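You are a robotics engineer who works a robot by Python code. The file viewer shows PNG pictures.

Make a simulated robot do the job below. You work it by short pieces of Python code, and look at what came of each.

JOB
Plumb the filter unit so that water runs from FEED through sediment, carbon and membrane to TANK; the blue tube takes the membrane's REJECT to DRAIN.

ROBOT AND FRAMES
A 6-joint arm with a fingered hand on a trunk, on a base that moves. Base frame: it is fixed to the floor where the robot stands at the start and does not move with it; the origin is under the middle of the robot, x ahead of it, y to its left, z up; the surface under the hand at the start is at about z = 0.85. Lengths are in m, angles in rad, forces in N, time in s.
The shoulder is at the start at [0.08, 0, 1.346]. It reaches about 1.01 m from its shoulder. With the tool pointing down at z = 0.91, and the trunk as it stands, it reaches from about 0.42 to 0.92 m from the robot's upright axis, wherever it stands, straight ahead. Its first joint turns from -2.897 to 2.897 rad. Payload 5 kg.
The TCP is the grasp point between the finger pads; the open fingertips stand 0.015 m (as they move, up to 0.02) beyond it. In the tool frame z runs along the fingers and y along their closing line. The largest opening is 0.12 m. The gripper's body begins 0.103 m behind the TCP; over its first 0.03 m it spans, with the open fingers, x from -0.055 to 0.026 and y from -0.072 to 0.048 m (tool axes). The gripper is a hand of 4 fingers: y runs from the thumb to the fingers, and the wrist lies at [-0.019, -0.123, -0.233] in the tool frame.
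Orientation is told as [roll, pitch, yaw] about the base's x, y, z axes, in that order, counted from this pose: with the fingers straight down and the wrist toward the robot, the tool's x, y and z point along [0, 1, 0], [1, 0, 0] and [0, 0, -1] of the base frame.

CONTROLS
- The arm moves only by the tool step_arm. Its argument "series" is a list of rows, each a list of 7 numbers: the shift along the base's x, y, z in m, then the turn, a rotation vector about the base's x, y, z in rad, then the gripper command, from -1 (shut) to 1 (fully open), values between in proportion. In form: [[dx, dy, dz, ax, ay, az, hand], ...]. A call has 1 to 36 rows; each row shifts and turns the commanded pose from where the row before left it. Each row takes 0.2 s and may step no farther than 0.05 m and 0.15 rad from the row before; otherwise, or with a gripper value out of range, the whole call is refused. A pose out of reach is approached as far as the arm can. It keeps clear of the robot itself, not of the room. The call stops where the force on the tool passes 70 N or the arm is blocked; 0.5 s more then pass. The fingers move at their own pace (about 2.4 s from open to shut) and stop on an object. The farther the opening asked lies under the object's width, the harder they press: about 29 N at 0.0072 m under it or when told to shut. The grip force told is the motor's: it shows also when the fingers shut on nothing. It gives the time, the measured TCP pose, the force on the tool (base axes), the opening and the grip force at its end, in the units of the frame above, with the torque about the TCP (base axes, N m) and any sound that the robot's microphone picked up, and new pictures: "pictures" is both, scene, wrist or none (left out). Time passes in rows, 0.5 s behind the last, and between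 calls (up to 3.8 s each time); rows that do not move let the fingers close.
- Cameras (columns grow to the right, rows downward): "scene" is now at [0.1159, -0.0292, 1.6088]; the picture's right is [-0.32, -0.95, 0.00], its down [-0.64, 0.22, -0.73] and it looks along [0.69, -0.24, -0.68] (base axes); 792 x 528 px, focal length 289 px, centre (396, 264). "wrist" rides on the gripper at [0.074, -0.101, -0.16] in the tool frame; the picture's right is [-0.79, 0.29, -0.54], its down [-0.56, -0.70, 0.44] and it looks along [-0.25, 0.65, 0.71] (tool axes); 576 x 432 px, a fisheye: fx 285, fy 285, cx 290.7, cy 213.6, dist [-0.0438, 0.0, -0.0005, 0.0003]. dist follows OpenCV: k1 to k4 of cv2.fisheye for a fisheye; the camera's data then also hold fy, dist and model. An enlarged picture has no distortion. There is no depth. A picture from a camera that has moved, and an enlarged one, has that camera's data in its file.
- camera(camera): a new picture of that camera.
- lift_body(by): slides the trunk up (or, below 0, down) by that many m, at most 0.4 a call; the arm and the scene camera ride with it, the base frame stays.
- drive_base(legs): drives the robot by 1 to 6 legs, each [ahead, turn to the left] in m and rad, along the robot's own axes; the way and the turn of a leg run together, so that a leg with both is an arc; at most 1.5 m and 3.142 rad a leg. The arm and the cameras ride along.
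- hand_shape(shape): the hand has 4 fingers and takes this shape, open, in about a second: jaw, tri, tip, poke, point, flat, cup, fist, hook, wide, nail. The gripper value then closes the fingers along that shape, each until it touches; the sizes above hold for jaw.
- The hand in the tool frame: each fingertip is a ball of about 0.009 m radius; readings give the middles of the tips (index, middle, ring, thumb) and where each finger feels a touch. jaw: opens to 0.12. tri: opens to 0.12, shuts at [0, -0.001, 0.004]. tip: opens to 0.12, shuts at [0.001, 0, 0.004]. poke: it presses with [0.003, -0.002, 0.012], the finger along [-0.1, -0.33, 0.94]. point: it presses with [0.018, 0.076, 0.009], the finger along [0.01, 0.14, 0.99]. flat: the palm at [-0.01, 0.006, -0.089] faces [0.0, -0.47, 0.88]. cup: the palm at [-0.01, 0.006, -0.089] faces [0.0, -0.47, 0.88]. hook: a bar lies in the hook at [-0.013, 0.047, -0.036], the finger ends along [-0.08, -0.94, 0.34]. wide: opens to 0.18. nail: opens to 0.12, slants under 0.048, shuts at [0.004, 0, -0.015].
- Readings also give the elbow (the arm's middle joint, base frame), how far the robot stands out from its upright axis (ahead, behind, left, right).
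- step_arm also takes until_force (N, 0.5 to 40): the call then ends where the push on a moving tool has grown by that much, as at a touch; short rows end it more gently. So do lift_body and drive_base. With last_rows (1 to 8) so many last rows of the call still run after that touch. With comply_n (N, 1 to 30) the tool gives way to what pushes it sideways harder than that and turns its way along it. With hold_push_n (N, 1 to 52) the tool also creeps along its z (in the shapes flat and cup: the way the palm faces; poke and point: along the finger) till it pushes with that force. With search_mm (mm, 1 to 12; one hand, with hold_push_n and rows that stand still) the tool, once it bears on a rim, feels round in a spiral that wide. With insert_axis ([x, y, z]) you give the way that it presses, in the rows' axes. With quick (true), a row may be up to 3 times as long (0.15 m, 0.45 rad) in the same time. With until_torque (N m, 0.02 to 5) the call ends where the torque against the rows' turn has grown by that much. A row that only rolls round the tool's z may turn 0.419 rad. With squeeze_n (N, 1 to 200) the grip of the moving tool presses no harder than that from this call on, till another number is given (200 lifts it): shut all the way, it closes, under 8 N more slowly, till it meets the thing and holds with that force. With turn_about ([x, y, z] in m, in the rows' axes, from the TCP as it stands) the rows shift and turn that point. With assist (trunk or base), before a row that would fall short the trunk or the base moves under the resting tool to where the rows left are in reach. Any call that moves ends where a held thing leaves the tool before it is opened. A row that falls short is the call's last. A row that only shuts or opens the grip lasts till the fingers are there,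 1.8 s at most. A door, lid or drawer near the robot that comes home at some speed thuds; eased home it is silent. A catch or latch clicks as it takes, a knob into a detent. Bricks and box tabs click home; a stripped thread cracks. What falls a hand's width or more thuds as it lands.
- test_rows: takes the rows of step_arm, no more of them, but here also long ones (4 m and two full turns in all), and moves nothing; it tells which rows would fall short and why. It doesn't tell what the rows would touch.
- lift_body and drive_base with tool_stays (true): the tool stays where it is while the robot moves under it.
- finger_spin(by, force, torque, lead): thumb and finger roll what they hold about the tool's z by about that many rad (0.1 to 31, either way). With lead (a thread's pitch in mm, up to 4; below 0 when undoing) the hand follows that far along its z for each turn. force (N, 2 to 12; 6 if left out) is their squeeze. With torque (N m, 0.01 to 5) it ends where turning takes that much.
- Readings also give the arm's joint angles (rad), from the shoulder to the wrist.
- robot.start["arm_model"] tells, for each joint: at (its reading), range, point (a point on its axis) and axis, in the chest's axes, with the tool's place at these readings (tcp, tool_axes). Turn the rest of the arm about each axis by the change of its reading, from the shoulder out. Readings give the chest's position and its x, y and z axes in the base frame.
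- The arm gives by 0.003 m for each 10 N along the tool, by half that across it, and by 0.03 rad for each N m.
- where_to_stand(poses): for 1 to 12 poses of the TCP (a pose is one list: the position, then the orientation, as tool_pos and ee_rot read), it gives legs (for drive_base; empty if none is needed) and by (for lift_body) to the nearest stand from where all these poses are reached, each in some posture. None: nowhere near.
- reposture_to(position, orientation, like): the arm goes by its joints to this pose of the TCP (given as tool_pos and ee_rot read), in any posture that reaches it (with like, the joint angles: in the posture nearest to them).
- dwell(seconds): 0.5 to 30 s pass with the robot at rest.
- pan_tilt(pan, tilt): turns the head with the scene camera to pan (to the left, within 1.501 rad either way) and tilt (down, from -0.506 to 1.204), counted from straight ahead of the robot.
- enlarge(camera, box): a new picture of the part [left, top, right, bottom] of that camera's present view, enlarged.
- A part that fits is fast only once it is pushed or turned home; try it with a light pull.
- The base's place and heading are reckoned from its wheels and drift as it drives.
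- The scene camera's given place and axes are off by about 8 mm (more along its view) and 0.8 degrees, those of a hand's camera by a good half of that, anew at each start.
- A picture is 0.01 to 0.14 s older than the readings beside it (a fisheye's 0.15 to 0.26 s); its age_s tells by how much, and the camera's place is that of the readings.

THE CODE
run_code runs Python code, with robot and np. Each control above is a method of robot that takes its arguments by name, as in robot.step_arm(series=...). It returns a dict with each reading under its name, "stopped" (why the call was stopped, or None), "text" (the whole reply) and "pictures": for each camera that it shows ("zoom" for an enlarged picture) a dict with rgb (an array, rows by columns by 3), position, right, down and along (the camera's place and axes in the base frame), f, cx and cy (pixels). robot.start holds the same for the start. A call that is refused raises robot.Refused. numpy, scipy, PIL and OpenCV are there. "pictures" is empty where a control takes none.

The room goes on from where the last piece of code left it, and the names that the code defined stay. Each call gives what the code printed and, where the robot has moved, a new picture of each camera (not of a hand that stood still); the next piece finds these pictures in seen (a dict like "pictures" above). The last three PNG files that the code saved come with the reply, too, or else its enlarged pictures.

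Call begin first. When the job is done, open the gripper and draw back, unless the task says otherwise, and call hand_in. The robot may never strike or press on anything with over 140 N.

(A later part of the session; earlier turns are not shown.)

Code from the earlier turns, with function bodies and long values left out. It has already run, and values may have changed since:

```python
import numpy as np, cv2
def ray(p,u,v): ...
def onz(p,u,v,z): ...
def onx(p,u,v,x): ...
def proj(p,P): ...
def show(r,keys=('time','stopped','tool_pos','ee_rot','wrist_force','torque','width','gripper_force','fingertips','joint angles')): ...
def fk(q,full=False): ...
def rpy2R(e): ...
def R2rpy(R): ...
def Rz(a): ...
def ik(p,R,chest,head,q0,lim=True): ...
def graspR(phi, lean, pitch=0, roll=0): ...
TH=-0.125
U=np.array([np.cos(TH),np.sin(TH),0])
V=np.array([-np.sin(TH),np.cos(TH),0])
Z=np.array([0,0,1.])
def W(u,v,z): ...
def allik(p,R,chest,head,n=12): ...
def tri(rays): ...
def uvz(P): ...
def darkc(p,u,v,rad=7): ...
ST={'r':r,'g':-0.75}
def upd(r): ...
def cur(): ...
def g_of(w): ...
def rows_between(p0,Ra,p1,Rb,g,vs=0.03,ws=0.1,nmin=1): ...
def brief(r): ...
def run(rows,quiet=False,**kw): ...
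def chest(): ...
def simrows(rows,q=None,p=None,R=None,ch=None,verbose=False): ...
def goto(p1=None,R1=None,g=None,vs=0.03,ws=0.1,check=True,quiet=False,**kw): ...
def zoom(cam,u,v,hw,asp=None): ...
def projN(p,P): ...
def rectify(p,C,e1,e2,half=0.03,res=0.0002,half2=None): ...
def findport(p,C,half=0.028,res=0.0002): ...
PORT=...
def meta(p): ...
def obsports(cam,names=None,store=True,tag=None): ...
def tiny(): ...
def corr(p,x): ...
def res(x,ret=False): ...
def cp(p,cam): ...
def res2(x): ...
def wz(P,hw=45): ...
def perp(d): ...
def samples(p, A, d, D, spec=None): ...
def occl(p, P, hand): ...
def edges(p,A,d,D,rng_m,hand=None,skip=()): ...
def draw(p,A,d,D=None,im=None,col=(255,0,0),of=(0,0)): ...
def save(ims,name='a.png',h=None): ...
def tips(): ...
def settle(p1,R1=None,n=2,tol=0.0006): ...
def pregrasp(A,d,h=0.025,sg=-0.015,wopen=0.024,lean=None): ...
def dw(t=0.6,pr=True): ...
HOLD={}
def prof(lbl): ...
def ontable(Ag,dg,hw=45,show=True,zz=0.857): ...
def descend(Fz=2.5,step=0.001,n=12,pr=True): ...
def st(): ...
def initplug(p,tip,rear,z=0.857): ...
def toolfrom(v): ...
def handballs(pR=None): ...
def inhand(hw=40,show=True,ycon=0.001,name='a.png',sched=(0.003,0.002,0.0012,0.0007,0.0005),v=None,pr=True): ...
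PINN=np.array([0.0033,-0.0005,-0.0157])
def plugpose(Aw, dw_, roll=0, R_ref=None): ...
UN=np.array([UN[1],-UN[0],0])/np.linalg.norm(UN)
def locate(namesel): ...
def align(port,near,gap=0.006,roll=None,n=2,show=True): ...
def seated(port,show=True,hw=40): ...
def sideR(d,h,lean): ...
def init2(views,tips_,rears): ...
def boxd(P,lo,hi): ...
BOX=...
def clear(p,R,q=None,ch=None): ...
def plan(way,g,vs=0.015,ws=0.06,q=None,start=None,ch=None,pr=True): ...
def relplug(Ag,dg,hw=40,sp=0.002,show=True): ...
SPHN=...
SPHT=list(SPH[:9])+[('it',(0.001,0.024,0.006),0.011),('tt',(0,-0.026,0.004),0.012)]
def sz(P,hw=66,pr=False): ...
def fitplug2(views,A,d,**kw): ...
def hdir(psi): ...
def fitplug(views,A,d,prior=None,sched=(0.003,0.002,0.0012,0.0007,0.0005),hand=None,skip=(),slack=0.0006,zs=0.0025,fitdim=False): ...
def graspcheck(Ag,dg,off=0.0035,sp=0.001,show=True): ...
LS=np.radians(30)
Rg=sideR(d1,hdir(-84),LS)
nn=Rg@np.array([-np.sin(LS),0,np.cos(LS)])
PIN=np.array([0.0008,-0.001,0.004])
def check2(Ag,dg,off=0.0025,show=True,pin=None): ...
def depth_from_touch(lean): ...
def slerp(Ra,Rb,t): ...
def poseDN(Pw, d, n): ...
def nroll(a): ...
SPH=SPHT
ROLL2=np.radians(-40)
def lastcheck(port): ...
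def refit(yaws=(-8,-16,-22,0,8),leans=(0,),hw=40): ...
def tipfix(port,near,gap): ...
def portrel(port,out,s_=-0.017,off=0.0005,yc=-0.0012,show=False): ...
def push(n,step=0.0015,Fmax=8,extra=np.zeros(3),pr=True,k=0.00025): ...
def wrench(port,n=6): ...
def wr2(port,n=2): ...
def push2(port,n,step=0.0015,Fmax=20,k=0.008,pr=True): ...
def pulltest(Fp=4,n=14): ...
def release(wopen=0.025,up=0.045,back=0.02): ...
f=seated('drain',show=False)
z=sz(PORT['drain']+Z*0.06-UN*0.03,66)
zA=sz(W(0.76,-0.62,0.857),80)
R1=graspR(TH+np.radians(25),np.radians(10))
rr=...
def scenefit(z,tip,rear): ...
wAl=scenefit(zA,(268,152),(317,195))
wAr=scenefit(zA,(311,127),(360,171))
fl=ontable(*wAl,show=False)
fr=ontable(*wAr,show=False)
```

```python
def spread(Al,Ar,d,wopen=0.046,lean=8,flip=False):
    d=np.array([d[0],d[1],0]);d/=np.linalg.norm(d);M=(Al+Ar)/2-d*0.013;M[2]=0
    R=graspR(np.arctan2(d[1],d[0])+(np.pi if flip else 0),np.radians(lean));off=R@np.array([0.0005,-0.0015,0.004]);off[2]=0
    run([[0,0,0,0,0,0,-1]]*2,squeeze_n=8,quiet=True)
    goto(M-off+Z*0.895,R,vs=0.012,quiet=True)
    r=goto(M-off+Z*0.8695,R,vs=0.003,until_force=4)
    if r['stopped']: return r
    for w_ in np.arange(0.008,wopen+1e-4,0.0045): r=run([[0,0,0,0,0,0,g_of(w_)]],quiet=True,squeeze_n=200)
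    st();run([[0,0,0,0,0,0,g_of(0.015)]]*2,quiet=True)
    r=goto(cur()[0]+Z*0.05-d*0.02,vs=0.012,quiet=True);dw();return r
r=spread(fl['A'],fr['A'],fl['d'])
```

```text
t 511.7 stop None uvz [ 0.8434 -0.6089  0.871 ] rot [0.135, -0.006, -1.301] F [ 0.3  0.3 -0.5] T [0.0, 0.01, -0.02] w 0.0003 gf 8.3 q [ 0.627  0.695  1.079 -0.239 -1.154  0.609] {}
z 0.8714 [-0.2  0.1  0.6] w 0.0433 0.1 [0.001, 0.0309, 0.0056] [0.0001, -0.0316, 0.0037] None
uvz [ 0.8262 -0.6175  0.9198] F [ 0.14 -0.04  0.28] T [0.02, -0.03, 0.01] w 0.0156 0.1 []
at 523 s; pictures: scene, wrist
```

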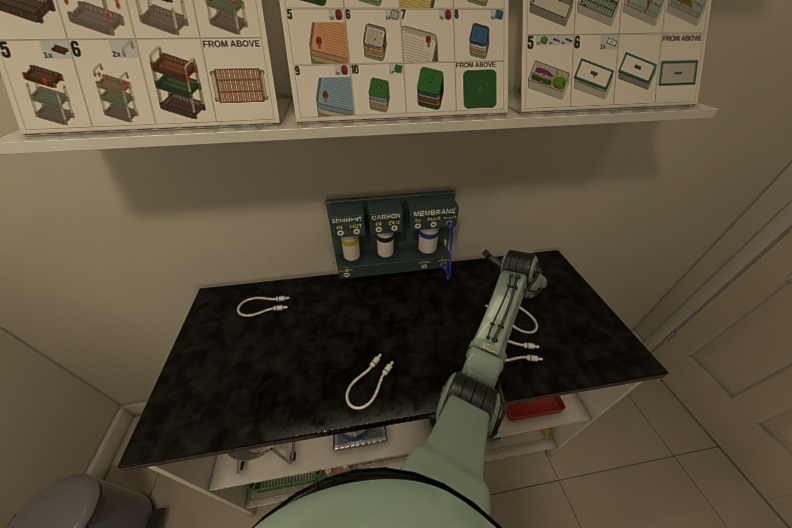

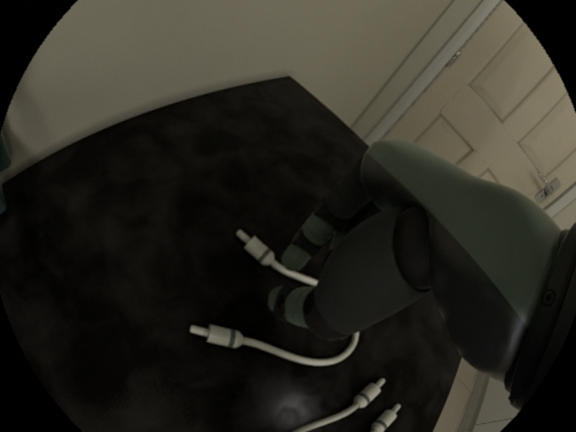

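```python
w=cp(seen['wrist'],'wrist')
fl=ontable(*initplug(w,(190,329),(243,341)),show=False)
def pick_nail(A0,d0,lean=20,s_=-0.016,sq=20):
    global SPH
    SPH=SPHN;A0=A0.copy();A0[2]=0.857;d0=np.array([d0[0],d0[1],0]);d0/=np.linalg.norm(d0);ln=np.radians(lean)
    R=graspR(np.arctan2(d0[1],d0[0]),ln);G=A0+d0*s_
    if ST['r']['shape']!='nail':
        goto(G+Z*0.085-R@PINN,R,vs=0.015,quiet=True);upd(robot.hand_shape(shape='nail'))
    run([[0,0,0,0,0,0,g_of(0.025)]]*2,squeeze_n=200,quiet=True)
    r=goto(G+Z*0.028-R@PINN-d0*0.006,R,vs=0.012,quiet=True);dw(0.5,False)
    f=ontable(A0,d0,show=False)
    if f['inl']<0.8*f['n'] or np.linalg.norm(f['A']-A0)>0.005: save([draw(f['v'],f['A'],f['d'])]);raise Exception('fit doubtful')
    A0=f['A'].copy();A0[2]=0.857;d0=np.array([f['d'][0],f['d'][1],0]);d0/=np.linalg.norm(d0);R=graspR(np.arctan2(d0[1],d0[0]),ln);G=A0+d0*s_
    pt,Rt=toolfrom(f['v']);p=G+Z*0.007-R@PINN
    r=run(rows_between(pt,cur()[1],p+Z*0.013,R,ST['g'],0.004,0.02),quiet=True)
    r=run([[0,0,-0.0026,0,0,0,ST['g']]]*5,until_force=4,quiet=True)
    if r['stopped']: st();raise Exception('met something')
    descend(3.5,step=0.0009)
    f=ontable(A0,d0,show=False);pt,Rt=toolfrom(f['v']);a=Rt.T@(f['A']-pt);dd=Rt.T@f['d'];print('in tool',a,dd,'s',(PINN-a)@dd)
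    r=run([[0,0,0,0,0,0,-1]]*3,squeeze_n=8,quiet=True);st()
    for i in range(3):
        r=run([[0,0,0.001,0,0,0,-1]]*2,quiet=True);dw(0.5,False)
        if r['stopped'] or ST['r']['width']<0.003: st();raise Exception('lost')
    HOLD.update(A=np.array([a[0],-0.002,a[2]]),d=dd)
    r=run([[0,0,0,0,0,0,-1]]*4,squeeze_n=sq,quiet=True);st();return inhand()
f=pick_nail(fl['A'],fl['d'])
```

```text
table fit [ 0.8343 -0.5594  0.857 ] phi 36.1 89 84
table fit [ 0.8347 -0.5601  0.857 ] phi 35.9 66 64
down [ 0.8244 -0.5679  0.8438] [0.3 0.6 3.6] [None, None, None, [-0.0016, -0.0184, -0.0072]]
table fit [ 0.8348 -0.5602  0.8571] phi 36.1 79 76
in tool [ 0.0179 -0.0005 -0.0064] [ 0.9423 -0.0041  0.3347] s -0.016823083969939253
z 0.8428 [0.4 0.7 2.5] w 0.0083 8.1 [0.0041, 0.0114, -0.0146] [0.003, -0.0169, -0.0173] [[0.0036, 0.0053, -0.0141], None, None, [0.0016, -0.0105, -0.0134]]
z 0.8476 [-0.6 -0.   0.2] w 0.0071 9.1 [0.0043, 0.0112, -0.0143] [0.0026, -0.0175, -0.0175] [[0.0044, 0.0053, -0.0129], None, None, [0.0025, -0.0095, -0.0147]]
inhand A [ 0.0184 -0.0042 -0.0064] lean 19.8 yaw -2.9 s -0.0173 axis-mid [-0.0013 -0.0002  0.0036] n 63 60 | world [ 0.8319 -0.5584  0.8605] [ 0.7787  0.6274 -0.0032]
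at 544 s; pictures: scene, wrist, a.png
```

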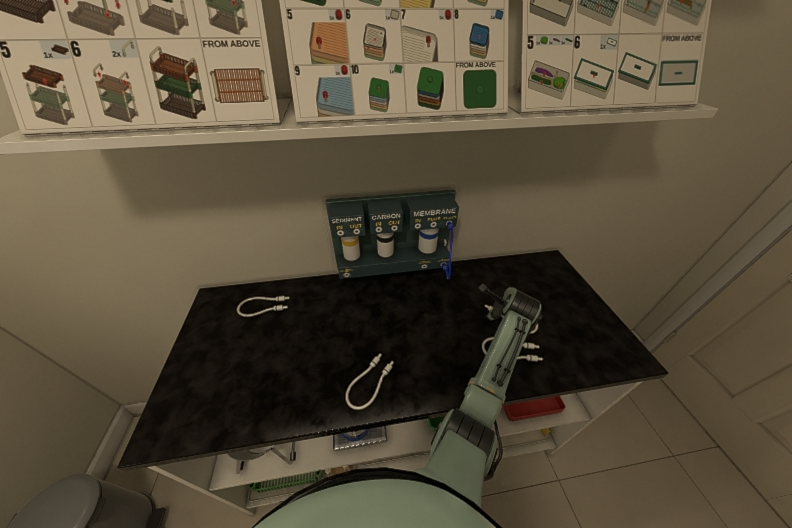

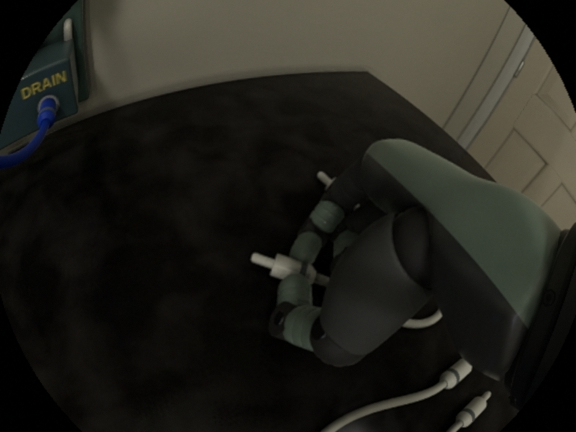

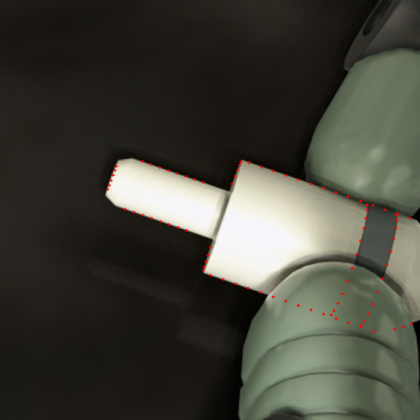

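```python
run([[0,0,0,0,0,0,-1]]*3,squeeze_n=200,quiet=True);st()
ROLL=np.radians(-25)
p0,Ra=cur();pp,Rp=plugpose(PORT['pure']-UN*0.055+Z*0.028,UN,ROLL)
way=[(p0+Z*0.12,Ra),(W(0.82,-0.56,1.14),slerp(Ra,Rp,0.4)),(W(0.81,-0.375,1.14),Rp),(pp,Rp),plugpose(PORT['pure']-UN*0.02,UN,ROLL),plugpose(PORT['pure'],UN,ROLL)]
rr,q=plan(way,-1,vs=0.009,ws=0.04)
```

```text
z 0.8476 [-0.1 -0.  -0.2] w 0.0068 12.5 [0.0043, 0.0112, -0.0143] [0.0043, -0.0168, -0.0158] [[0.0051, 0.0048, -0.0123], None, None, [0.0035, -0.0109, -0.0136]]
14 rows err 0.0000 jump 0.02 (np.float64(0.0106), 'it', 'table') [ 0.72  0.61  1.49  0.14 -1.39  0.35]
20 rows err 0.0000 jump 0.02 (np.float64(0.0799), 'tip_', 'blue') [ 0.6   0.73  1.78 -0.2  -1.66  0.57]
21 rows err 0.0000 jump 0.04 (np.float64(0.0571), 'tt', 'blue') [ 0.05  0.55  1.96 -1.06 -1.74  0.97]
14 rows err 0.0000 jump 0.04 (np.float64(0.028), 'it', 'blue') [ 0.07  0.73  1.5  -1.02 -1.59  1.2 ]
5 rows err 0.0000 jump 0.04 (np.float64(0.0066), 'idip', 'blue') [ 0.07  0.78  1.31 -1.03 -1.52  1.32]
3 rows err 0.0000 jump 0.04 (np.float64(0.0055), 'tip_', 'blocks') [ 0.06  0.83  1.21 -1.03 -1.49  1.37]
at 545 s; pictures: scene, wrist
```

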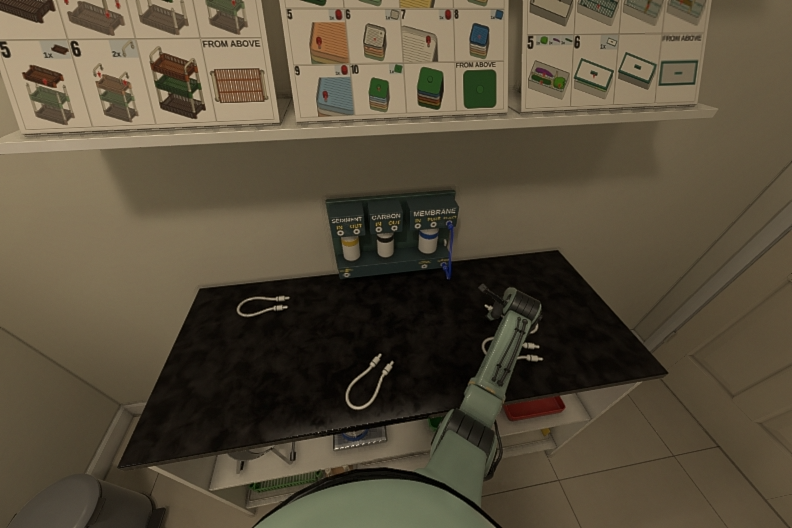

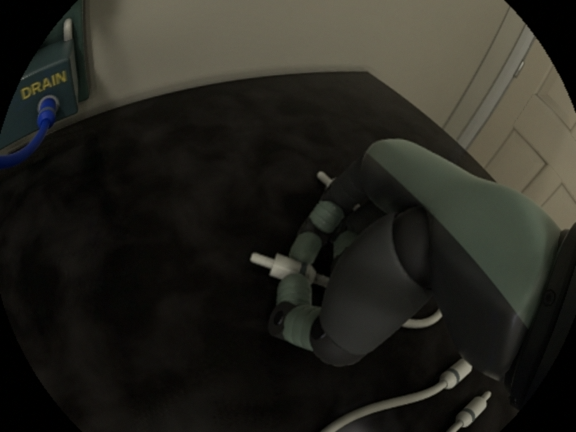

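```python
for x in rr[:4]:
    r=run(x,quiet=True)
    if r['stopped']: break
dw(1.0);st()
rows,p1,R1=align('pure',['min','pure','cout'],n=1,gap=0.006)
```

```text
uvz [ 0.9258 -0.3934  1.1196] F [-0.07  0.04  0.11] T [0.01, -0.02, 0.03] w 0.0056 13.2 [('touch', [[0.0047, 0.0049, -0.0134], None, None, [0.004, -0.0086, -0.0134]])]
z 1.1196 [ 0.2  0.  -0.6] w 0.0056 12.7 [0.0043, 0.0112, -0.0143] [0.0035, -0.0157, -0.0172] [[0.0044, 0.0052, -0.013], None, None, [0.003, -0.01, -0.0121]]
inhand A [ 0.0186 -0.0034 -0.0055] lean 13.7 yaw -2.8 s -0.0168 axis-mid [-0.0016 -0.0003  0.0063] n 57 56 | world [ 0.9404 -0.3863  1.1294] [0.9948 0.0429 0.0926]
locate [('min', 0.03), ('pure', 0.07), ('cout', 0.06)] shift [-0.0009 -0.0005 -0.0004]
tip rel port [-0.0407 -0.      0.0303] dir [0.9948 0.0429 0.0926]
at 565 s; pictures: scene, wrist, a.png
```

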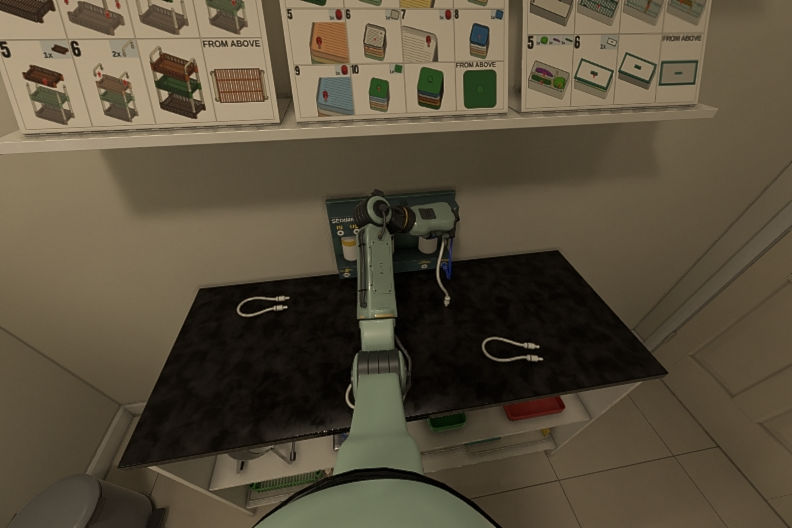

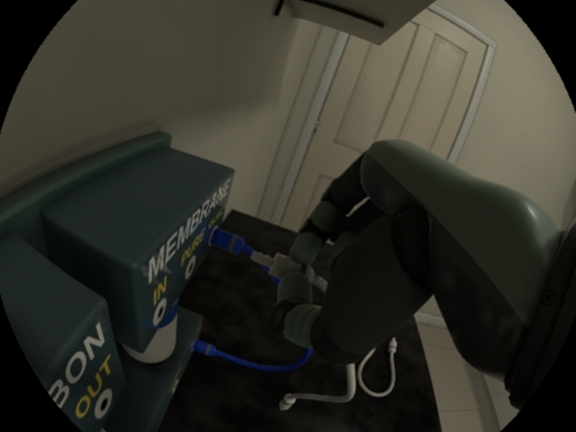

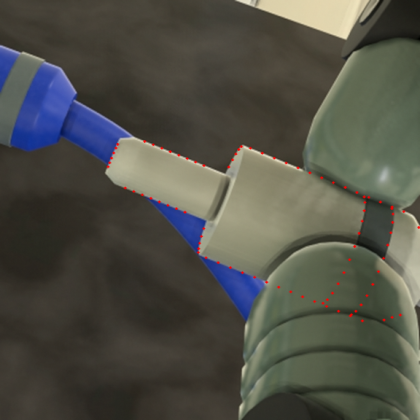

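```python
p0,Ra=cur()
pa,Rp=plugpose(PORT['pure']-UN*0.027+V*0.022+Z*0.028,UN,ROLL);pb=pa-Z*0.028;pc_=pb-V*0.022
rr,q=plan([(pa,Rp),(pb,Rp),(pc_,Rp),(pc_+UN*0.027,Rp)],-1,vs=0.004,ws=0.03)
for x in rr[:3]:
    r=run(x,quiet=True,until_force=4)
    if r['stopped']: break
st()
mv=tipfix('pure',['min','pure'],0.004)
e,e2,im=lastcheck('pure');save([im],h=450)
```

```text
9 rows err 0.0000 jump 0.03 (np.float64(0.031), 'it', 'blue') [ 0.02  0.86  1.28 -1.07 -1.65  1.24]
7 rows err 0.0000 jump 0.01 (np.float64(0.0259), 'idip', 'blue') [ 0.02  0.82  1.26 -1.07 -1.62  1.29]
6 rows err 0.0000 jump 0.01 (np.float64(0.0095), 'idip', 'blue') [ 0.06  0.83  1.25 -1.05 -1.6   1.27]
7 rows err 0.0000 jump 0.02 (np.float64(0.0046), 'tip_', 'blocks') [ 0.06  0.9   1.1  -1.05 -1.56  1.34]
z 1.0927 [ 0.4  0.2 -0.3] w 0.0055 13.6 [0.0043, 0.0112, -0.0143] [0.0043, -0.0162, -0.0166] [[0.0041, 0.0049, -0.0121], None, None, [0.0043, -0.0094, -0.0126]]
inhand A [ 0.0191 -0.0031 -0.0056] lean 13.3 yaw -1.5 s -0.0166 axis-mid [-0.0014 -0.0002  0.006 ] n 60 58 | world [ 0.9667 -0.3852  1.1   ] [ 0.9997 -0.016   0.0164]
move [ 0.0086 -0.0006 -0.0006]
fit True by readings [-0.     -0.0006 -0.0001] gap 0.0135 seen across None
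at 572 s; pictures: scene, wrist, a.png
```

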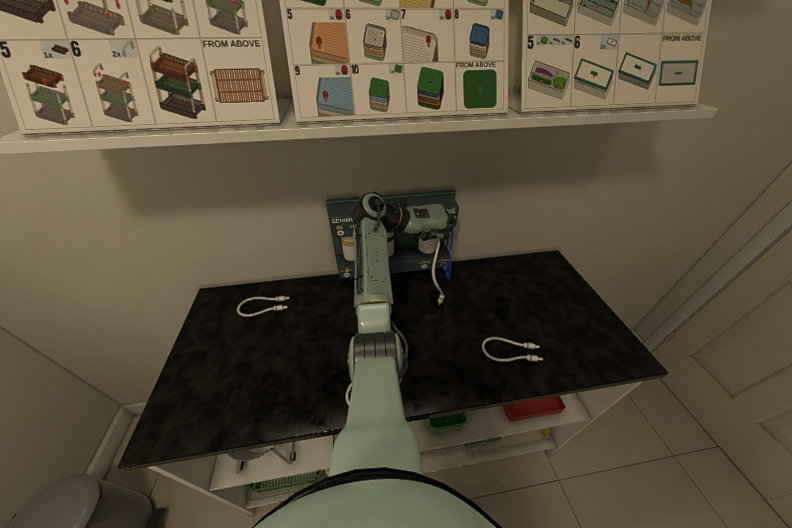

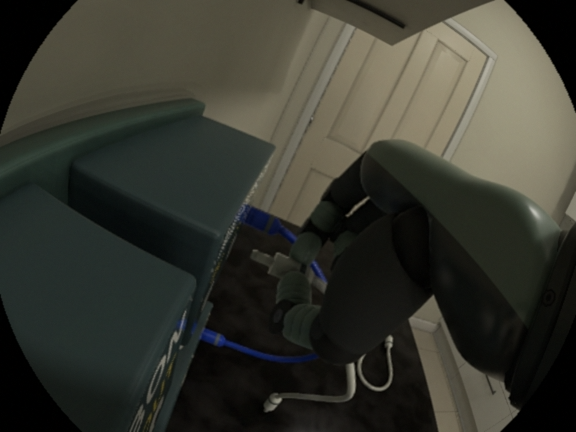

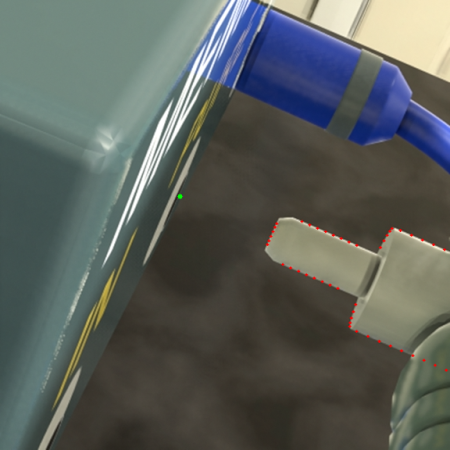

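```python
r=run([list((UN*0.010+V*0.0002-Z*0.0013)/4)+[0,0,0,-1]]*4,quiet=True)
F,snd=push2('pure',7,Fmax=4)
v=wz(PORT['pure']-UN*0.01,45);f=inhand(v=v,show=False);save([v['rgb']],h=420)
```

```text
A-u -0.0100 F [-1.6 -0.3 -0.6] M [-0.04 -0.01] gf 13.3 [0.0045, 0.0047, -0.0118] [0.0034, -0.0091, -0.0126] 
A-u -0.0080 F [-2.6  0.3 -0.5] M [-0.03 -0.03] gf 29.0 [0.0044, 0.0054, -0.0113] [0.0057, -0.0082, -0.0111] 
inhand A [ 0.0189 -0.0035 -0.0064] lean 15.9 yaw -0.6 s -0.0157 axis-mid [-0.0013  0.0003  0.0047] n 44 39 | world [ 0.9858 -0.3859  1.0992] [ 0.9986 -0.0491 -0.0186]
at 585 s; pictures: scene, wrist, a.png
```

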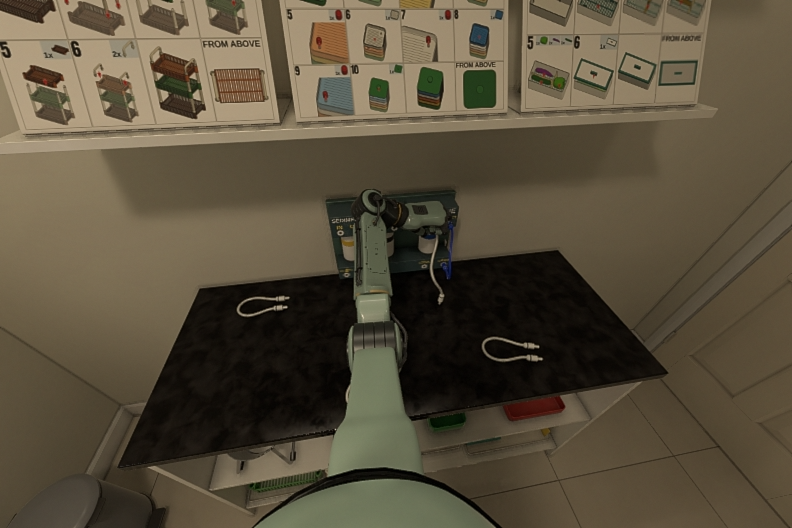

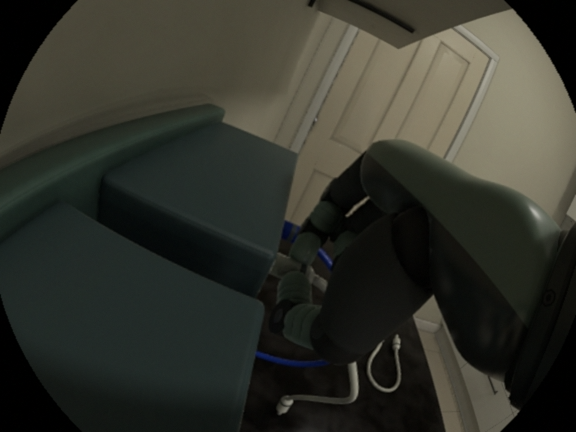

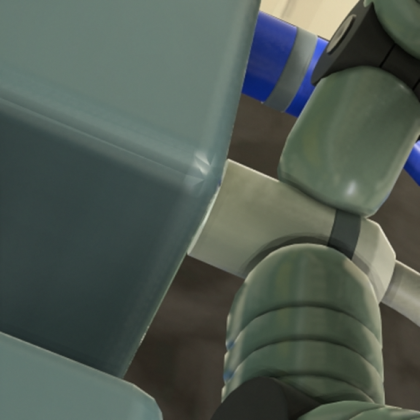

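```python
F,snd=push2('pure',18,Fmax=20)
if snd:
    F,_=push2('pure',1,step=0.001,Fmax=20);pulltest();r=release(up=0.04,back=0.05);dw();f=seated('pure')
```

```text
A-u -0.0076 F [-4.1 -0.6 -0.4] M [-0.01 -0.  ] gf 28.8 [0.0037, 0.0043, -0.0113] [0.0053, -0.0091, -0.0129] 
A-u -0.0050 F [-2.8 -0.6 -0.1] M [0.   0.04] gf 29.1 [0.005, 0.0051, -0.0105] [0.0055, -0.0095, -0.0115] 
A-u -0.0046 F [-4.2 -0.5 -0.6] M [ 0. -0.] gf 28.7 [0.0057, 0.0045, -0.0113] [0.0047, -0.0094, -0.0118] 
A-u -0.0035 F [-6.6 -0.2 -0.4] M [-0.03 -0.01] gf 29.3 [0.0053, 0.0055, -0.0113] [0.0044, -0.0096, -0.0125] 
A-u -0.0028 F [-8.9  0.  -0.3] M [ 0.01 -0.01] gf 29.3 [0.0045, 0.0049, -0.0114] [0.0045, -0.0088, -0.0123] 
A-u -0.0023 F [-10.4   0.1  -0.4] M [-0.02  0.03] gf 28.9 [0.0046, 0.0048, -0.0113] [0.004, -0.0095, -0.0114] 
A-u -0.0020 F [-12.3   1.1  -0.8] M [ 0.01 -0.06] gf 28.9 [0.0033, 0.005, -0.0108] [0.0054, -0.0093, -0.0116] 
A-u 0.0007 F [-9.3  0.4 -0.9] M [-0.03  0.04] gf 28.7 [0.0029, 0.0044, -0.0108] [0.0037, -0.009, -0.012] snap
A-u 0.0018 F [-10.2   2.   -0.8] M [-0.02  0.07] gf 28.8 [0.0032, 0.0038, -0.011] [0.0048, -0.009, -0.0102] 
pull: steps 6 A-u 0.0002 F [ 4.8  0.2 -0.1] None
z 1.0896 [-0.3  0.2 -0.2] w 0.026 0.0 [0.0048, 0.0213, -0.0146] [0.0024, -0.0228, -0.0161] None
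t 613.9 stop None uvz [ 0.9249 -0.3655  1.1262] rot [0.265, -0.441, -1.749] F [-0.4  0.8 -0.3] T [0.0, -0.03, 0.01] w 0.026 gf 0.0 q [ 0.017  0.799  1.419 -1.082 -1.686  1.168] {}
uvz [ 0.9249 -0.3656  1.1264] F [ 0.17 -0.25  0.03] T [0.03, 0.0, 0.01] w 0.026 0.3 []
seated pure [ 0.0001  0.0005 -0.0007] [ 0.9992 -0.0201  0.0334] 67 62
at 615 s; pictures: scene, wrist, a.png
```

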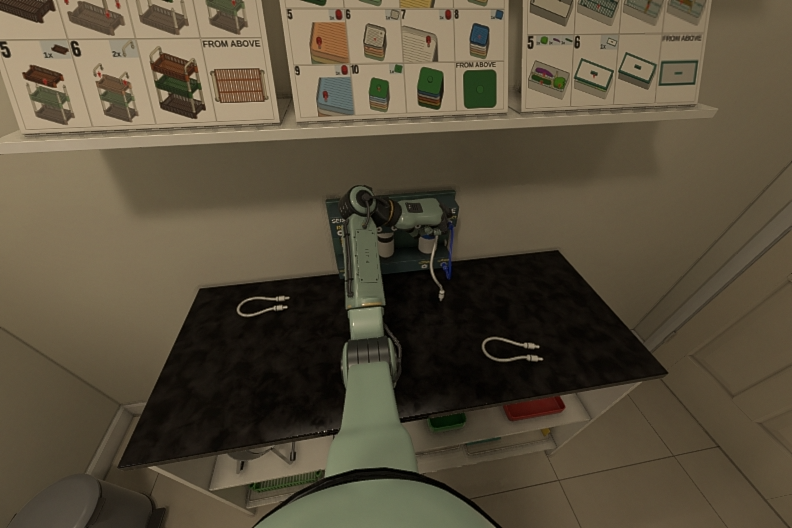

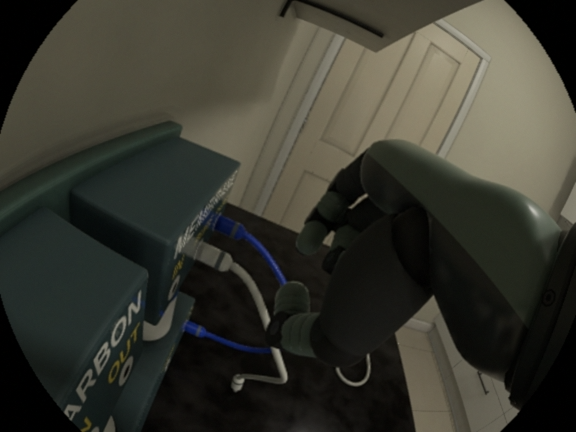

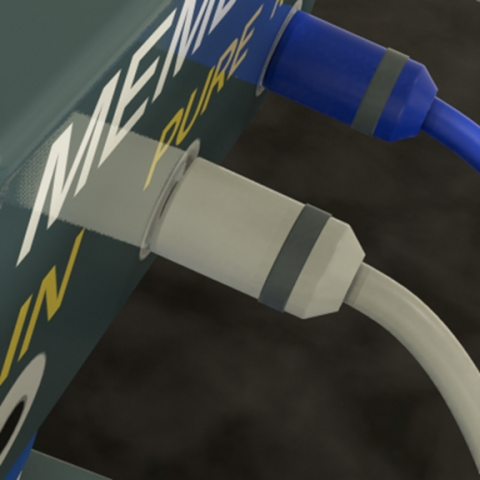

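```python
def goside(vp,u=0.885):
    global SPH
    R_=sideR(-Z*0.93-U*0.37,-V,np.radians(31))
    r=goto(W(0.87,vp+0.11,1.12),quiet=True,vs=0.012)
    upd(robot.hand_shape(shape='tip'));run([[0,0,0,0,0,0,g_of(0.028)]]*2,quiet=True,squeeze_n=200);SPH=SPHT
    rr,q=plan([(W(u,vp+0.10,0.93),R_)],ST['g'],vs=0.015,ws=0.06)
    return rr
w=cp(seen['wrist'],'wrist');sc=cp(seen['scene'],'scene')
P,e=tri([ray(w,237,383),ray(sc,441,294)]);print(uvz(P),e)
rr=goside(-0.386)
r=run(rr[0]);dw()
vw=wz(P,50);vs_=sz(P,pr=True)
save([vw['rgb'],vs_['rgb']],h=528)
```

```text
[ 0.902  -0.4087  0.8771] [1.9280091970333105e-05, 1.9280091969970815e-05]
35 rows err 0.0000 jump 0.05 (np.float64(0.0422), 'imcp', 'rail') [-0.09  0.55  1.35 -0.8  -1.43 -0.56]
t 628.0 stop None uvz [ 0.8875 -0.287   0.9314] rot [-1.029, 0.38, -0.126] F [ 0.6  0.5 -0.7] T [-0.02, 0.01, 0.03] w 0.0277 gf 0.0 q [-0.08   0.555  1.349 -0.801 -1.429 -0.56 ] {}
uvz [ 0.8873 -0.2871  0.9315] F [-0.19  0.29 -0.21] T [-0.04, 0.04, -0.02] w 0.0277 0.1 []
scene fix 6 [ 0.     -0.     -0.0002  0.0001  0.      0.0001] max res 0.17285634157838498
at 629 s; pictures: scene, wrist, a.png
```

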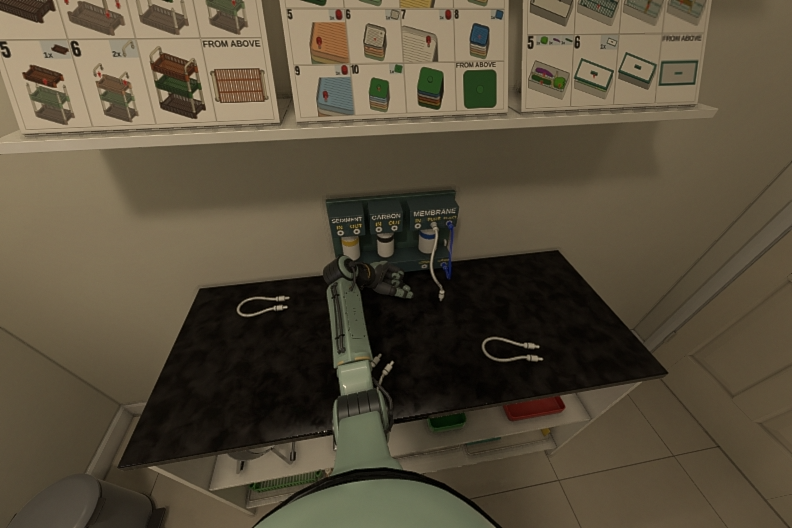

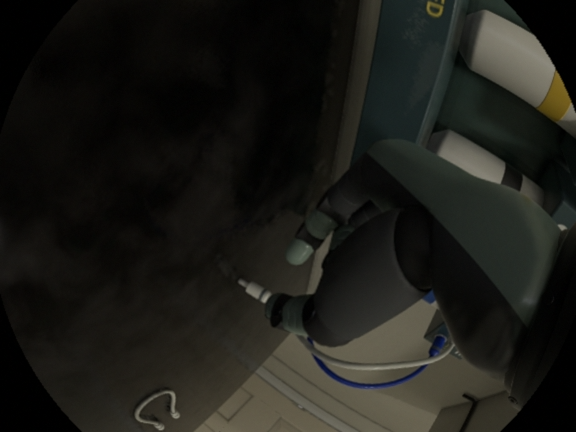

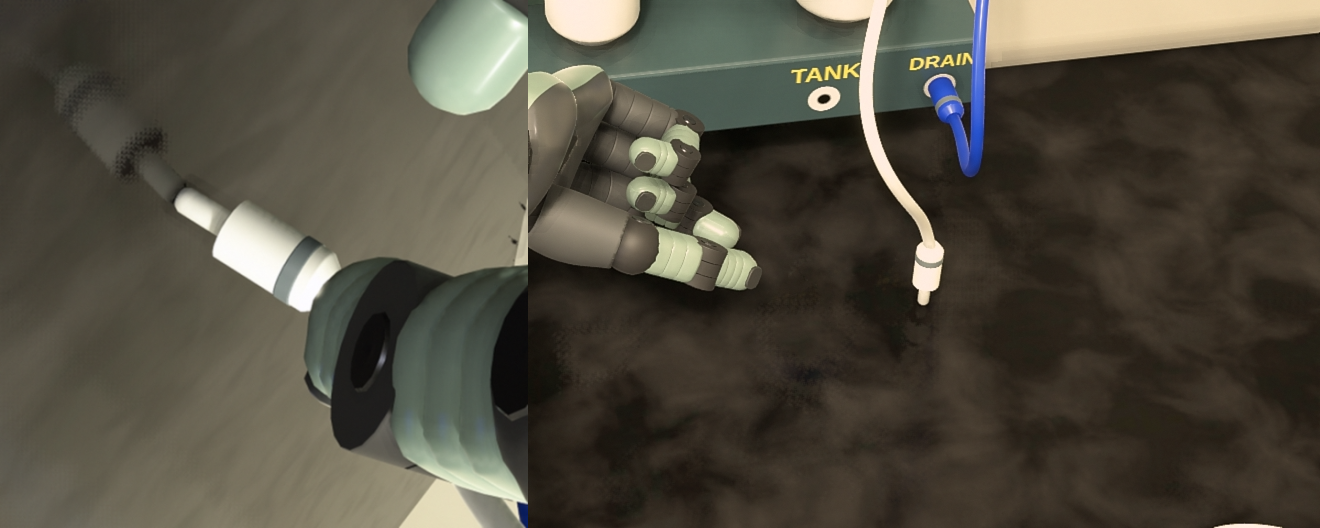

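```python
A1,d1=init2([vw,vs_],[(196,213),(395,302)],[(368,314),(401,245)])
f=fitplug([vw,vs_],A1,d1,hand=handballs(),sched=(0.003,0.002,0.0012,0.0007));print(uvz(f['A']),uvz(f['d']),f['n'],f['inl'],f['offs'].ravel());A1,d1=f['A'],f['d']
def approach(A1,d1,psi=-86,lean=30,off=0.003,s_=-0.016):
    global Rg,nn,LS
    LS=np.radians(lean);Rg=sideR(d1,hdir(psi),LS);nn=Rg@np.array([-np.sin(LS),0,np.cos(LS)]);G=A1+d1*s_
    pg=G-nn*off-Rg@PIN
    rr,q=plan([(pg-nn*0.04+Z*0.015,Rg),(pg-nn*0.015+Z*0.003,Rg),(pg,Rg)],ST['g'],vs=0.008)
    for x in rr[:2]: r=run(x,quiet=True)
    r=goto(pg,Rg,vs=0.003,until_force=3,quiet=True);st()
def check2(Ag,dg,off=0.0018,show=True,s_=-0.016,yc=-0.0015):
    vw=wz(Ag-dg*0.008,45);vs_=sz(Ag)
    pw,Rw=toolfrom(vw);pc,Rc=cur();sh=(pc-pw)/2;vw['position']=vw['position']+sh;pw=pw+sh
    ft=np.array(ST['r']['fingertips']);mid=(ft[0]+ft[3])/2;out=[]
    f=fitplug([vw,vs_],Ag,dg,hand=handballs((pw,Rw)),prior=lambda A,d:list((A-Ag)/0.004),slack=0.0004)
    f1=fitplug([vw],f['A'],f['d'],hand=handballs((pw,Rw)),slack=1e-5,zs=1e-5,sched=(0.001,0.0007,0.0005))
    for nm,g in (('two',f),('wrist',f1)):
        a=Rw.T@(g['A']-pw);dd=Rw.T@g['d'];t=(mid-a)@dd;n=np.array([-dd[2],0,dd[0]]);c=a+dd*t-mid;out.append((a,dd))
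        print(nm,'lean %.1f yaw %.1f'%(np.degrees(np.arctan2(dd[2],dd[0])),np.degrees(np.arcsin(dd[1]))),'s %.4f depth %.4f y %.4f'%(t,c@n,c[1]),g['n'],g['inl'],'world',uvz(g['A']),uvz(g['d']))
    a=(out[0][0]+out[1][0])/2;dd=out[0][1];n=np.array([-dd[2],0,dd[0]])
    f['a']=a;f['dd']=dd;f['err']=Rw@(a+dd*s_-mid-n*off-np.array([0,yc,0]));print('err (tool)',Rw.T@f['err'])
    if show:
        im=draw(vs_,f['A'],f['d'],of=f['offs'][1]);u_,v_=projN(vs_,f['A']).astype(int)
        save([draw(vw,f1['A'],f1['d']),im[max(0,v_-150):v_+60,max(0,u_-120):u_+80]],h=400)
    return f
approach(A1,d1)
f=check2(A1,d1,off=0.0012)
```

```text
tip [ 0.8974 -0.4099  0.8501] rear [ 0.903  -0.4099  0.8935] len 0.0438 [0.0003 0.0003] [0.001 0.001]
[ 0.899  -0.41    0.8654] [-0.1326  0.04   -0.9904] 171 160 [-0.0003 -0.     -0.0034  0.     -0.0003  0.0068]
11 rows err 0.0000 jump 0.04 (np.float64(0.0328), 'it', 'table') [ 0.08  0.43  1.42 -0.71 -1.08 -0.49]
4 rows err 0.0000 jump 0.02 (np.float64(0.0196), 'it', 'table') [ 0.12  0.44  1.37 -0.7  -1.01 -0.5 ]
2 rows err 0.0000 jump 0.01 (np.float64(0.013), 'tt', 'blue') [ 0.15  0.44  1.35 -0.69 -0.99 -0.51]
z 0.8850 [-0.   0.2  0.2] w 0.0277 0.1 [0.0004, 0.0234, 0.005] [0.0003, -0.0239, 0.004] None
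two lean 29.8 yaw 0.3 s -0.0170 depth 0.0027 y -0.0021 110 103 world [ 0.8992 -0.4097  0.8659] [-0.1361  0.0386 -0.9899]
wrist lean 29.7 yaw 0.2 s -0.0168 depth 0.0047 y -0.0006 79 72 world [ 0.9008 -0.4115  0.8658] [-0.1377  0.0406 -0.9896]
err (tool) [-0.0005  0.0001  0.0026]
at 634 s; pictures: scene, wrist, a.png
```

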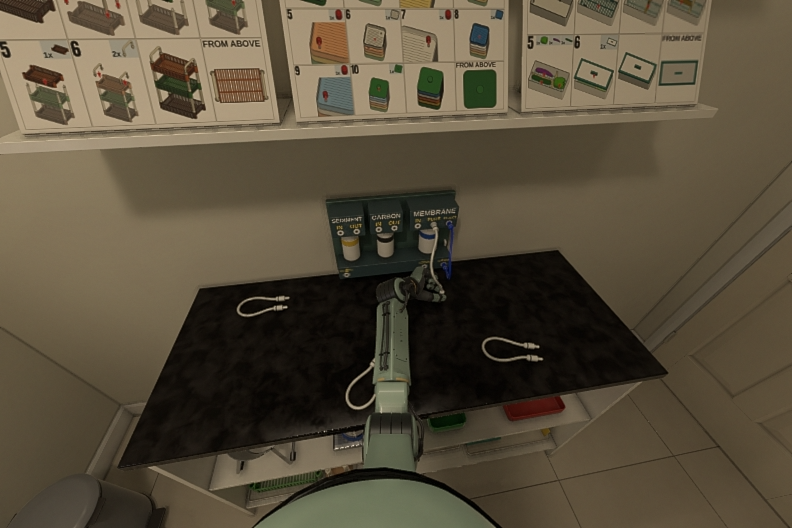

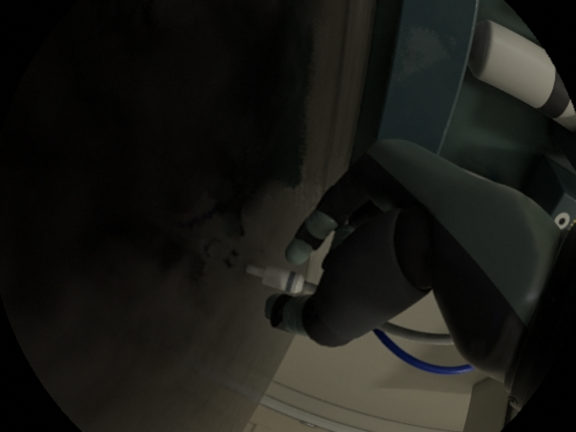

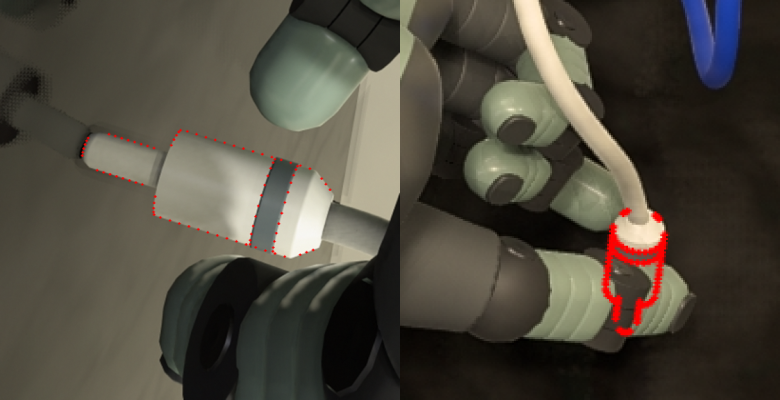

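```python
def closeon(f,off=0.0012):
    for i in range(3):
        if i>0 and np.linalg.norm(f['err'])<0.0009: break
        r=run([list(f['err']*(1 if i==0 else 0.6))+[0,0,0,ST['g']]],quiet=True);dw(0.5,False)
        f=check2(f['A'],f['d'],off=off,show=False)
    r=run([[0,0,0,0,0,0,-1]]*4,squeeze_n=15,quiet=True);st();print(depth_from_touch(LS));st();print(depth_from_touch(LS))
    HOLD.update(A=f['a'],d=f['dd'])
    return refit(yaws=(-3,-10,4))
f=closeon(f)
```

```text
two lean 29.7 yaw 0.2 s -0.0156 depth 0.0005 y -0.0019 112 102 world [ 0.8986 -0.4096  0.8662] [-0.1372  0.0394 -0.9898]
wrist lean 29.6 yaw 0.2 s -0.0156 depth 0.0023 y -0.0005 81 72 world [ 0.9    -0.4112  0.866 ] [-0.1379  0.0401 -0.9896]
err (tool) [-0.0004  0.0003 -0.    ]
z 0.8842 [ 0.3 -0.3 -0. ] w 0.0135 14.8 [0.002, 0.0128, 0.0046] [-0.0003, -0.0158, 0.0037] [[0.0007, 0.0067, 0.0049], None, None, [-0.0001, -0.0075, 0.0034]]
[2.1, -0.6]
z 0.8842 [ 0.2  0.2 -0.2] w 0.0135 15.0 [0.002, 0.0128, 0.0046] [-0.0003, -0.0158, 0.0037] [[0.001, 0.0074, 0.0048], None, None, [-0.0003, -0.0086, 0.0031]]
[1.8, -1.0]
inhand A [ 0.0127 -0.0021  0.0134] lean 28.9 yaw -2.7 s -0.0148 axis-mid [-0.0012  0.0001  0.0021] n 60 52 | world [ 0.8993 -0.4111  0.8667] [-0.1886  0.0498 -0.9808]
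at 638 s; pictures: scene, wrist, a.png
```

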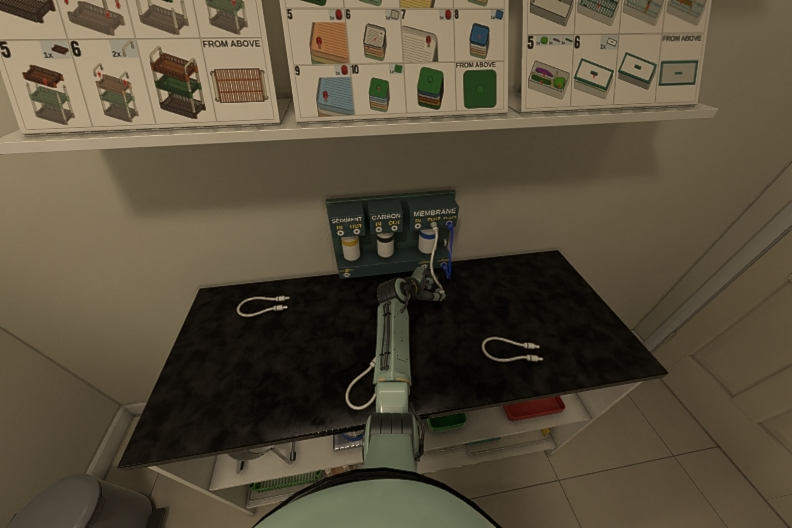

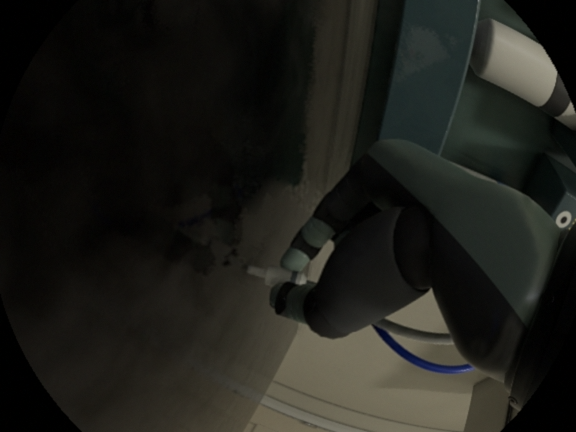

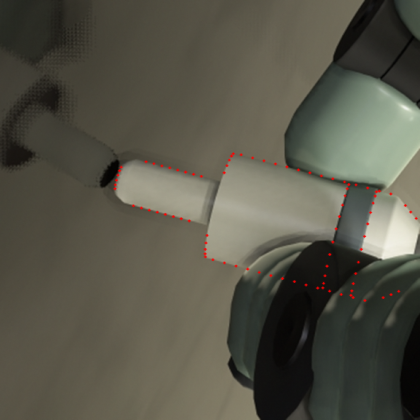

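```python
def stages(way,look=True,vs=0.005,ws=0.04,extra=(),Fm=1.5,hw=80):
    rr,q=plan(list(way)+list(extra),-1,vs=vs,ws=ws);ims=[]
    for x in rr[:len(way)]:
        r=run(x,until_force=4,quiet=True);F=dw(0.5)
        if look: ims.append(sz(cur()[0]+Z*0.05,hw)['rgb'][40:480,150:620])
        if r['stopped'] or np.linalg.norm(F)>Fm: print('halted');break
    f=inhand(show=False)
    if look: save(ims[-3:],h=380)
    return r
v1_=PORT['pure']@V
p0,Ra=cur()
S0=(p0+Z*0.015+V*0.012,Ra)
S1=poseDN(W(0.91,v1_+0.035,0.92),W(0.1,0.1,-1),V)
S2=poseDN(W(0.92,v1_+0.05,0.975),W(0.7,0,-0.7),V)
r=stages([S0,S1,S2])
```

```text
4 rows err 0.0000 jump 0.01 (np.float64(0.0127), 'tt', 'blue') [ 0.13  0.45  1.39 -0.68 -1.03 -0.53]
11 rows err 0.0000 jump 0.04 (np.float64(0.0238), 'tt', 'blue') [ 0.04  0.39  1.47 -0.86 -0.98 -0.17]
18 rows err 0.0000 jump 0.07 (np.float64(0.0367), 'ipip', 'rail') [-0.02  0.29  1.38 -1.73 -0.79  0.96]
uvz [ 0.9032 -0.3944  0.8972] F [-0.04 -0.38 -0.25] T [-0.01, 0.01, -0.03] w 0.0135 15.1 [('touch', [[0.0009, 0.0068, 0.0051], None, None, [-0.0005, -0.0079, 0.0032]])]
uvz [ 0.9113 -0.3466  0.9241] F [ 0.13 -0.   -0.04] T [-0.02, -0.01, 0.02] w 0.0135 15.0 [('touch', [[0.0016, 0.007, 0.0052], None, None, [-0.0001, -0.008, 0.0025]])]
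uvz [ 0.9183 -0.3306  0.9776] F [ 0.11 -0.43  0.15] T [0.01, 0.0, 0.04] w 0.0137 15.5 [('touch', [[0.002, 0.0069, 0.0054], None, None, [0.0015, -0.0081, 0.0034]])]
inhand A [ 0.0135 -0.0017  0.0136] lean 27.7 yaw -2.4 s -0.0152 axis-mid [-0.0015  0.0002  0.0028] n 61 57 | world [ 0.9307 -0.3359  0.9646] [ 0.7119  0.0177 -0.7021]
at 648 s; pictures: scene, wrist, a.png
```

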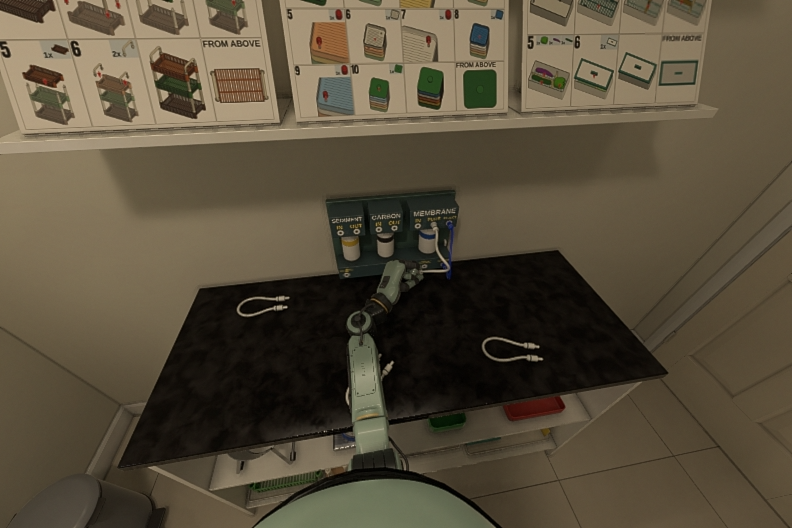

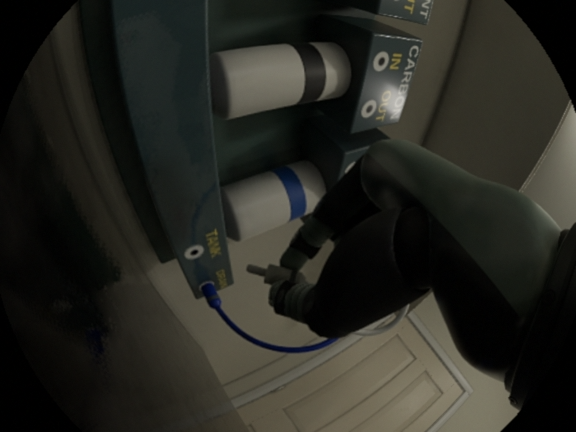

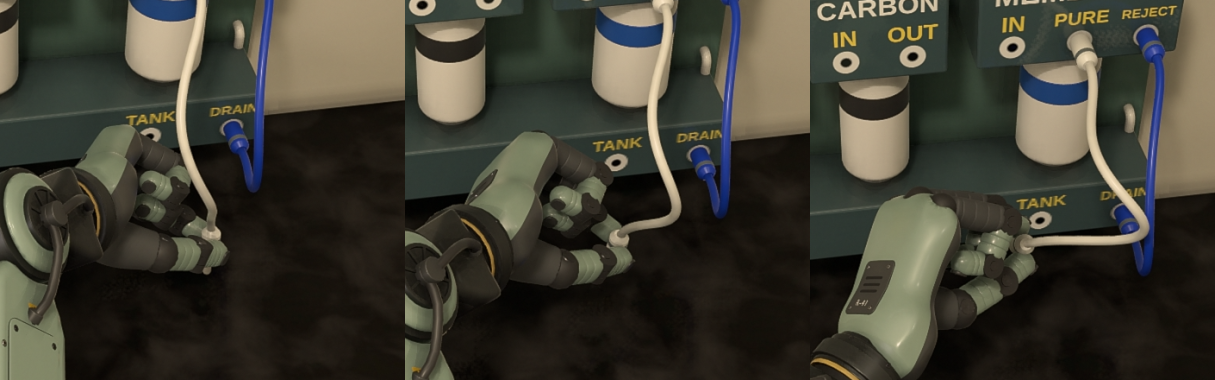

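```python
vt=PORT['tank']@V
S3=poseDN(W(0.935,vt+0.045,0.99),W(1,-0.1,-0.15),nroll(72))
S4=poseDN(W(0.945,vt+0.04,0.95),W(1,0,0),nroll(55))
pf,Rf=plugpose(PORT['tank']-UN*0.034,UN,ROLL2)
r=stages([S3,S4,(pf+V*0.012+Z*0.004,Rf),(pf,Rf)],extra=[(pf+UN*0.034,Rf)])
print('cam at full insertion',uvz(pf+UN*0.034+Rf@np.array(SPHT[0][1])))
```

```text
19 rows err 0.0000 jump 0.06 (np.float64(0.0292), 'wrist', 'table') [-0.11  0.58  0.84 -1.94 -1.4   1.83]
9 rows err 0.0000 jump 0.03 (np.float64(0.0311), 'wrist', 'table') [-0.1   0.54  0.95 -1.7  -1.31  1.98]
8 rows err 0.0000 jump 0.04 (np.float64(0.0372), 'tt', 'rail') [-0.03  0.53  1.1  -1.4  -1.24  1.86]
3 rows err 0.0000 jump 0.01 (np.float64(0.0312), 'it', 'blue') [-0.01  0.53  1.08 -1.4  -1.22  1.87]
7 rows err 0.0000 jump 0.03 (np.float64(0.0032), 'tt', 'rail') [-0.01  0.65  0.88 -1.43 -1.21  1.96]
uvz [ 0.9328 -0.3189  0.9924] F [-0.16 -0.05 -0.03] T [0.02, 0.0, 0.02] w 0.0137 15.0 [('touch', [[0.0024, 0.0074, 0.0049], None, None, [0.0013, -0.0083, 0.0032]])]
uvz [ 0.9422 -0.3254  0.9538] F [-0.21 -0.07 -0.19] T [-0.01, 0.01, -0.01] w 0.0137 15.2 [('touch', [[0.0018, 0.0077, 0.0044], None, None, [0.0004, -0.007, 0.0031]])]
uvz [ 0.9446 -0.3542  0.9354] F [-0.05  0.07  0.01] T [0.0, -0.01, 0.01] w 0.0137 14.9 [('touch', [[0.0021, 0.0071, 0.0051], None, None, [0.0019, -0.0076, 0.004]])]
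uvz [ 0.9441 -0.3673  0.9307] F [-0.22 -0.04 -0.21] T [-0.01, 0.01, 0.0] w 0.012 14.7 [('touch', [[0.0014, 0.0069, 0.0058], None, None, [-0.0007, -0.0081, 0.0043]])]
BAD A [ 0.0123 -0.0021  0.0141] lean 29.0 yaw -3.5 s -0.0149 axis-mid [-0.0015 -0.      0.0028] n 55 45 | world [ 0.9614 -0.3703  0.925 ] [ 0.9996 -0.0008 -0.0286]
cam at full insertion [ 0.9716 -0.1633  1.0022]
at 660 s; pictures: scene, wrist, a.png
```

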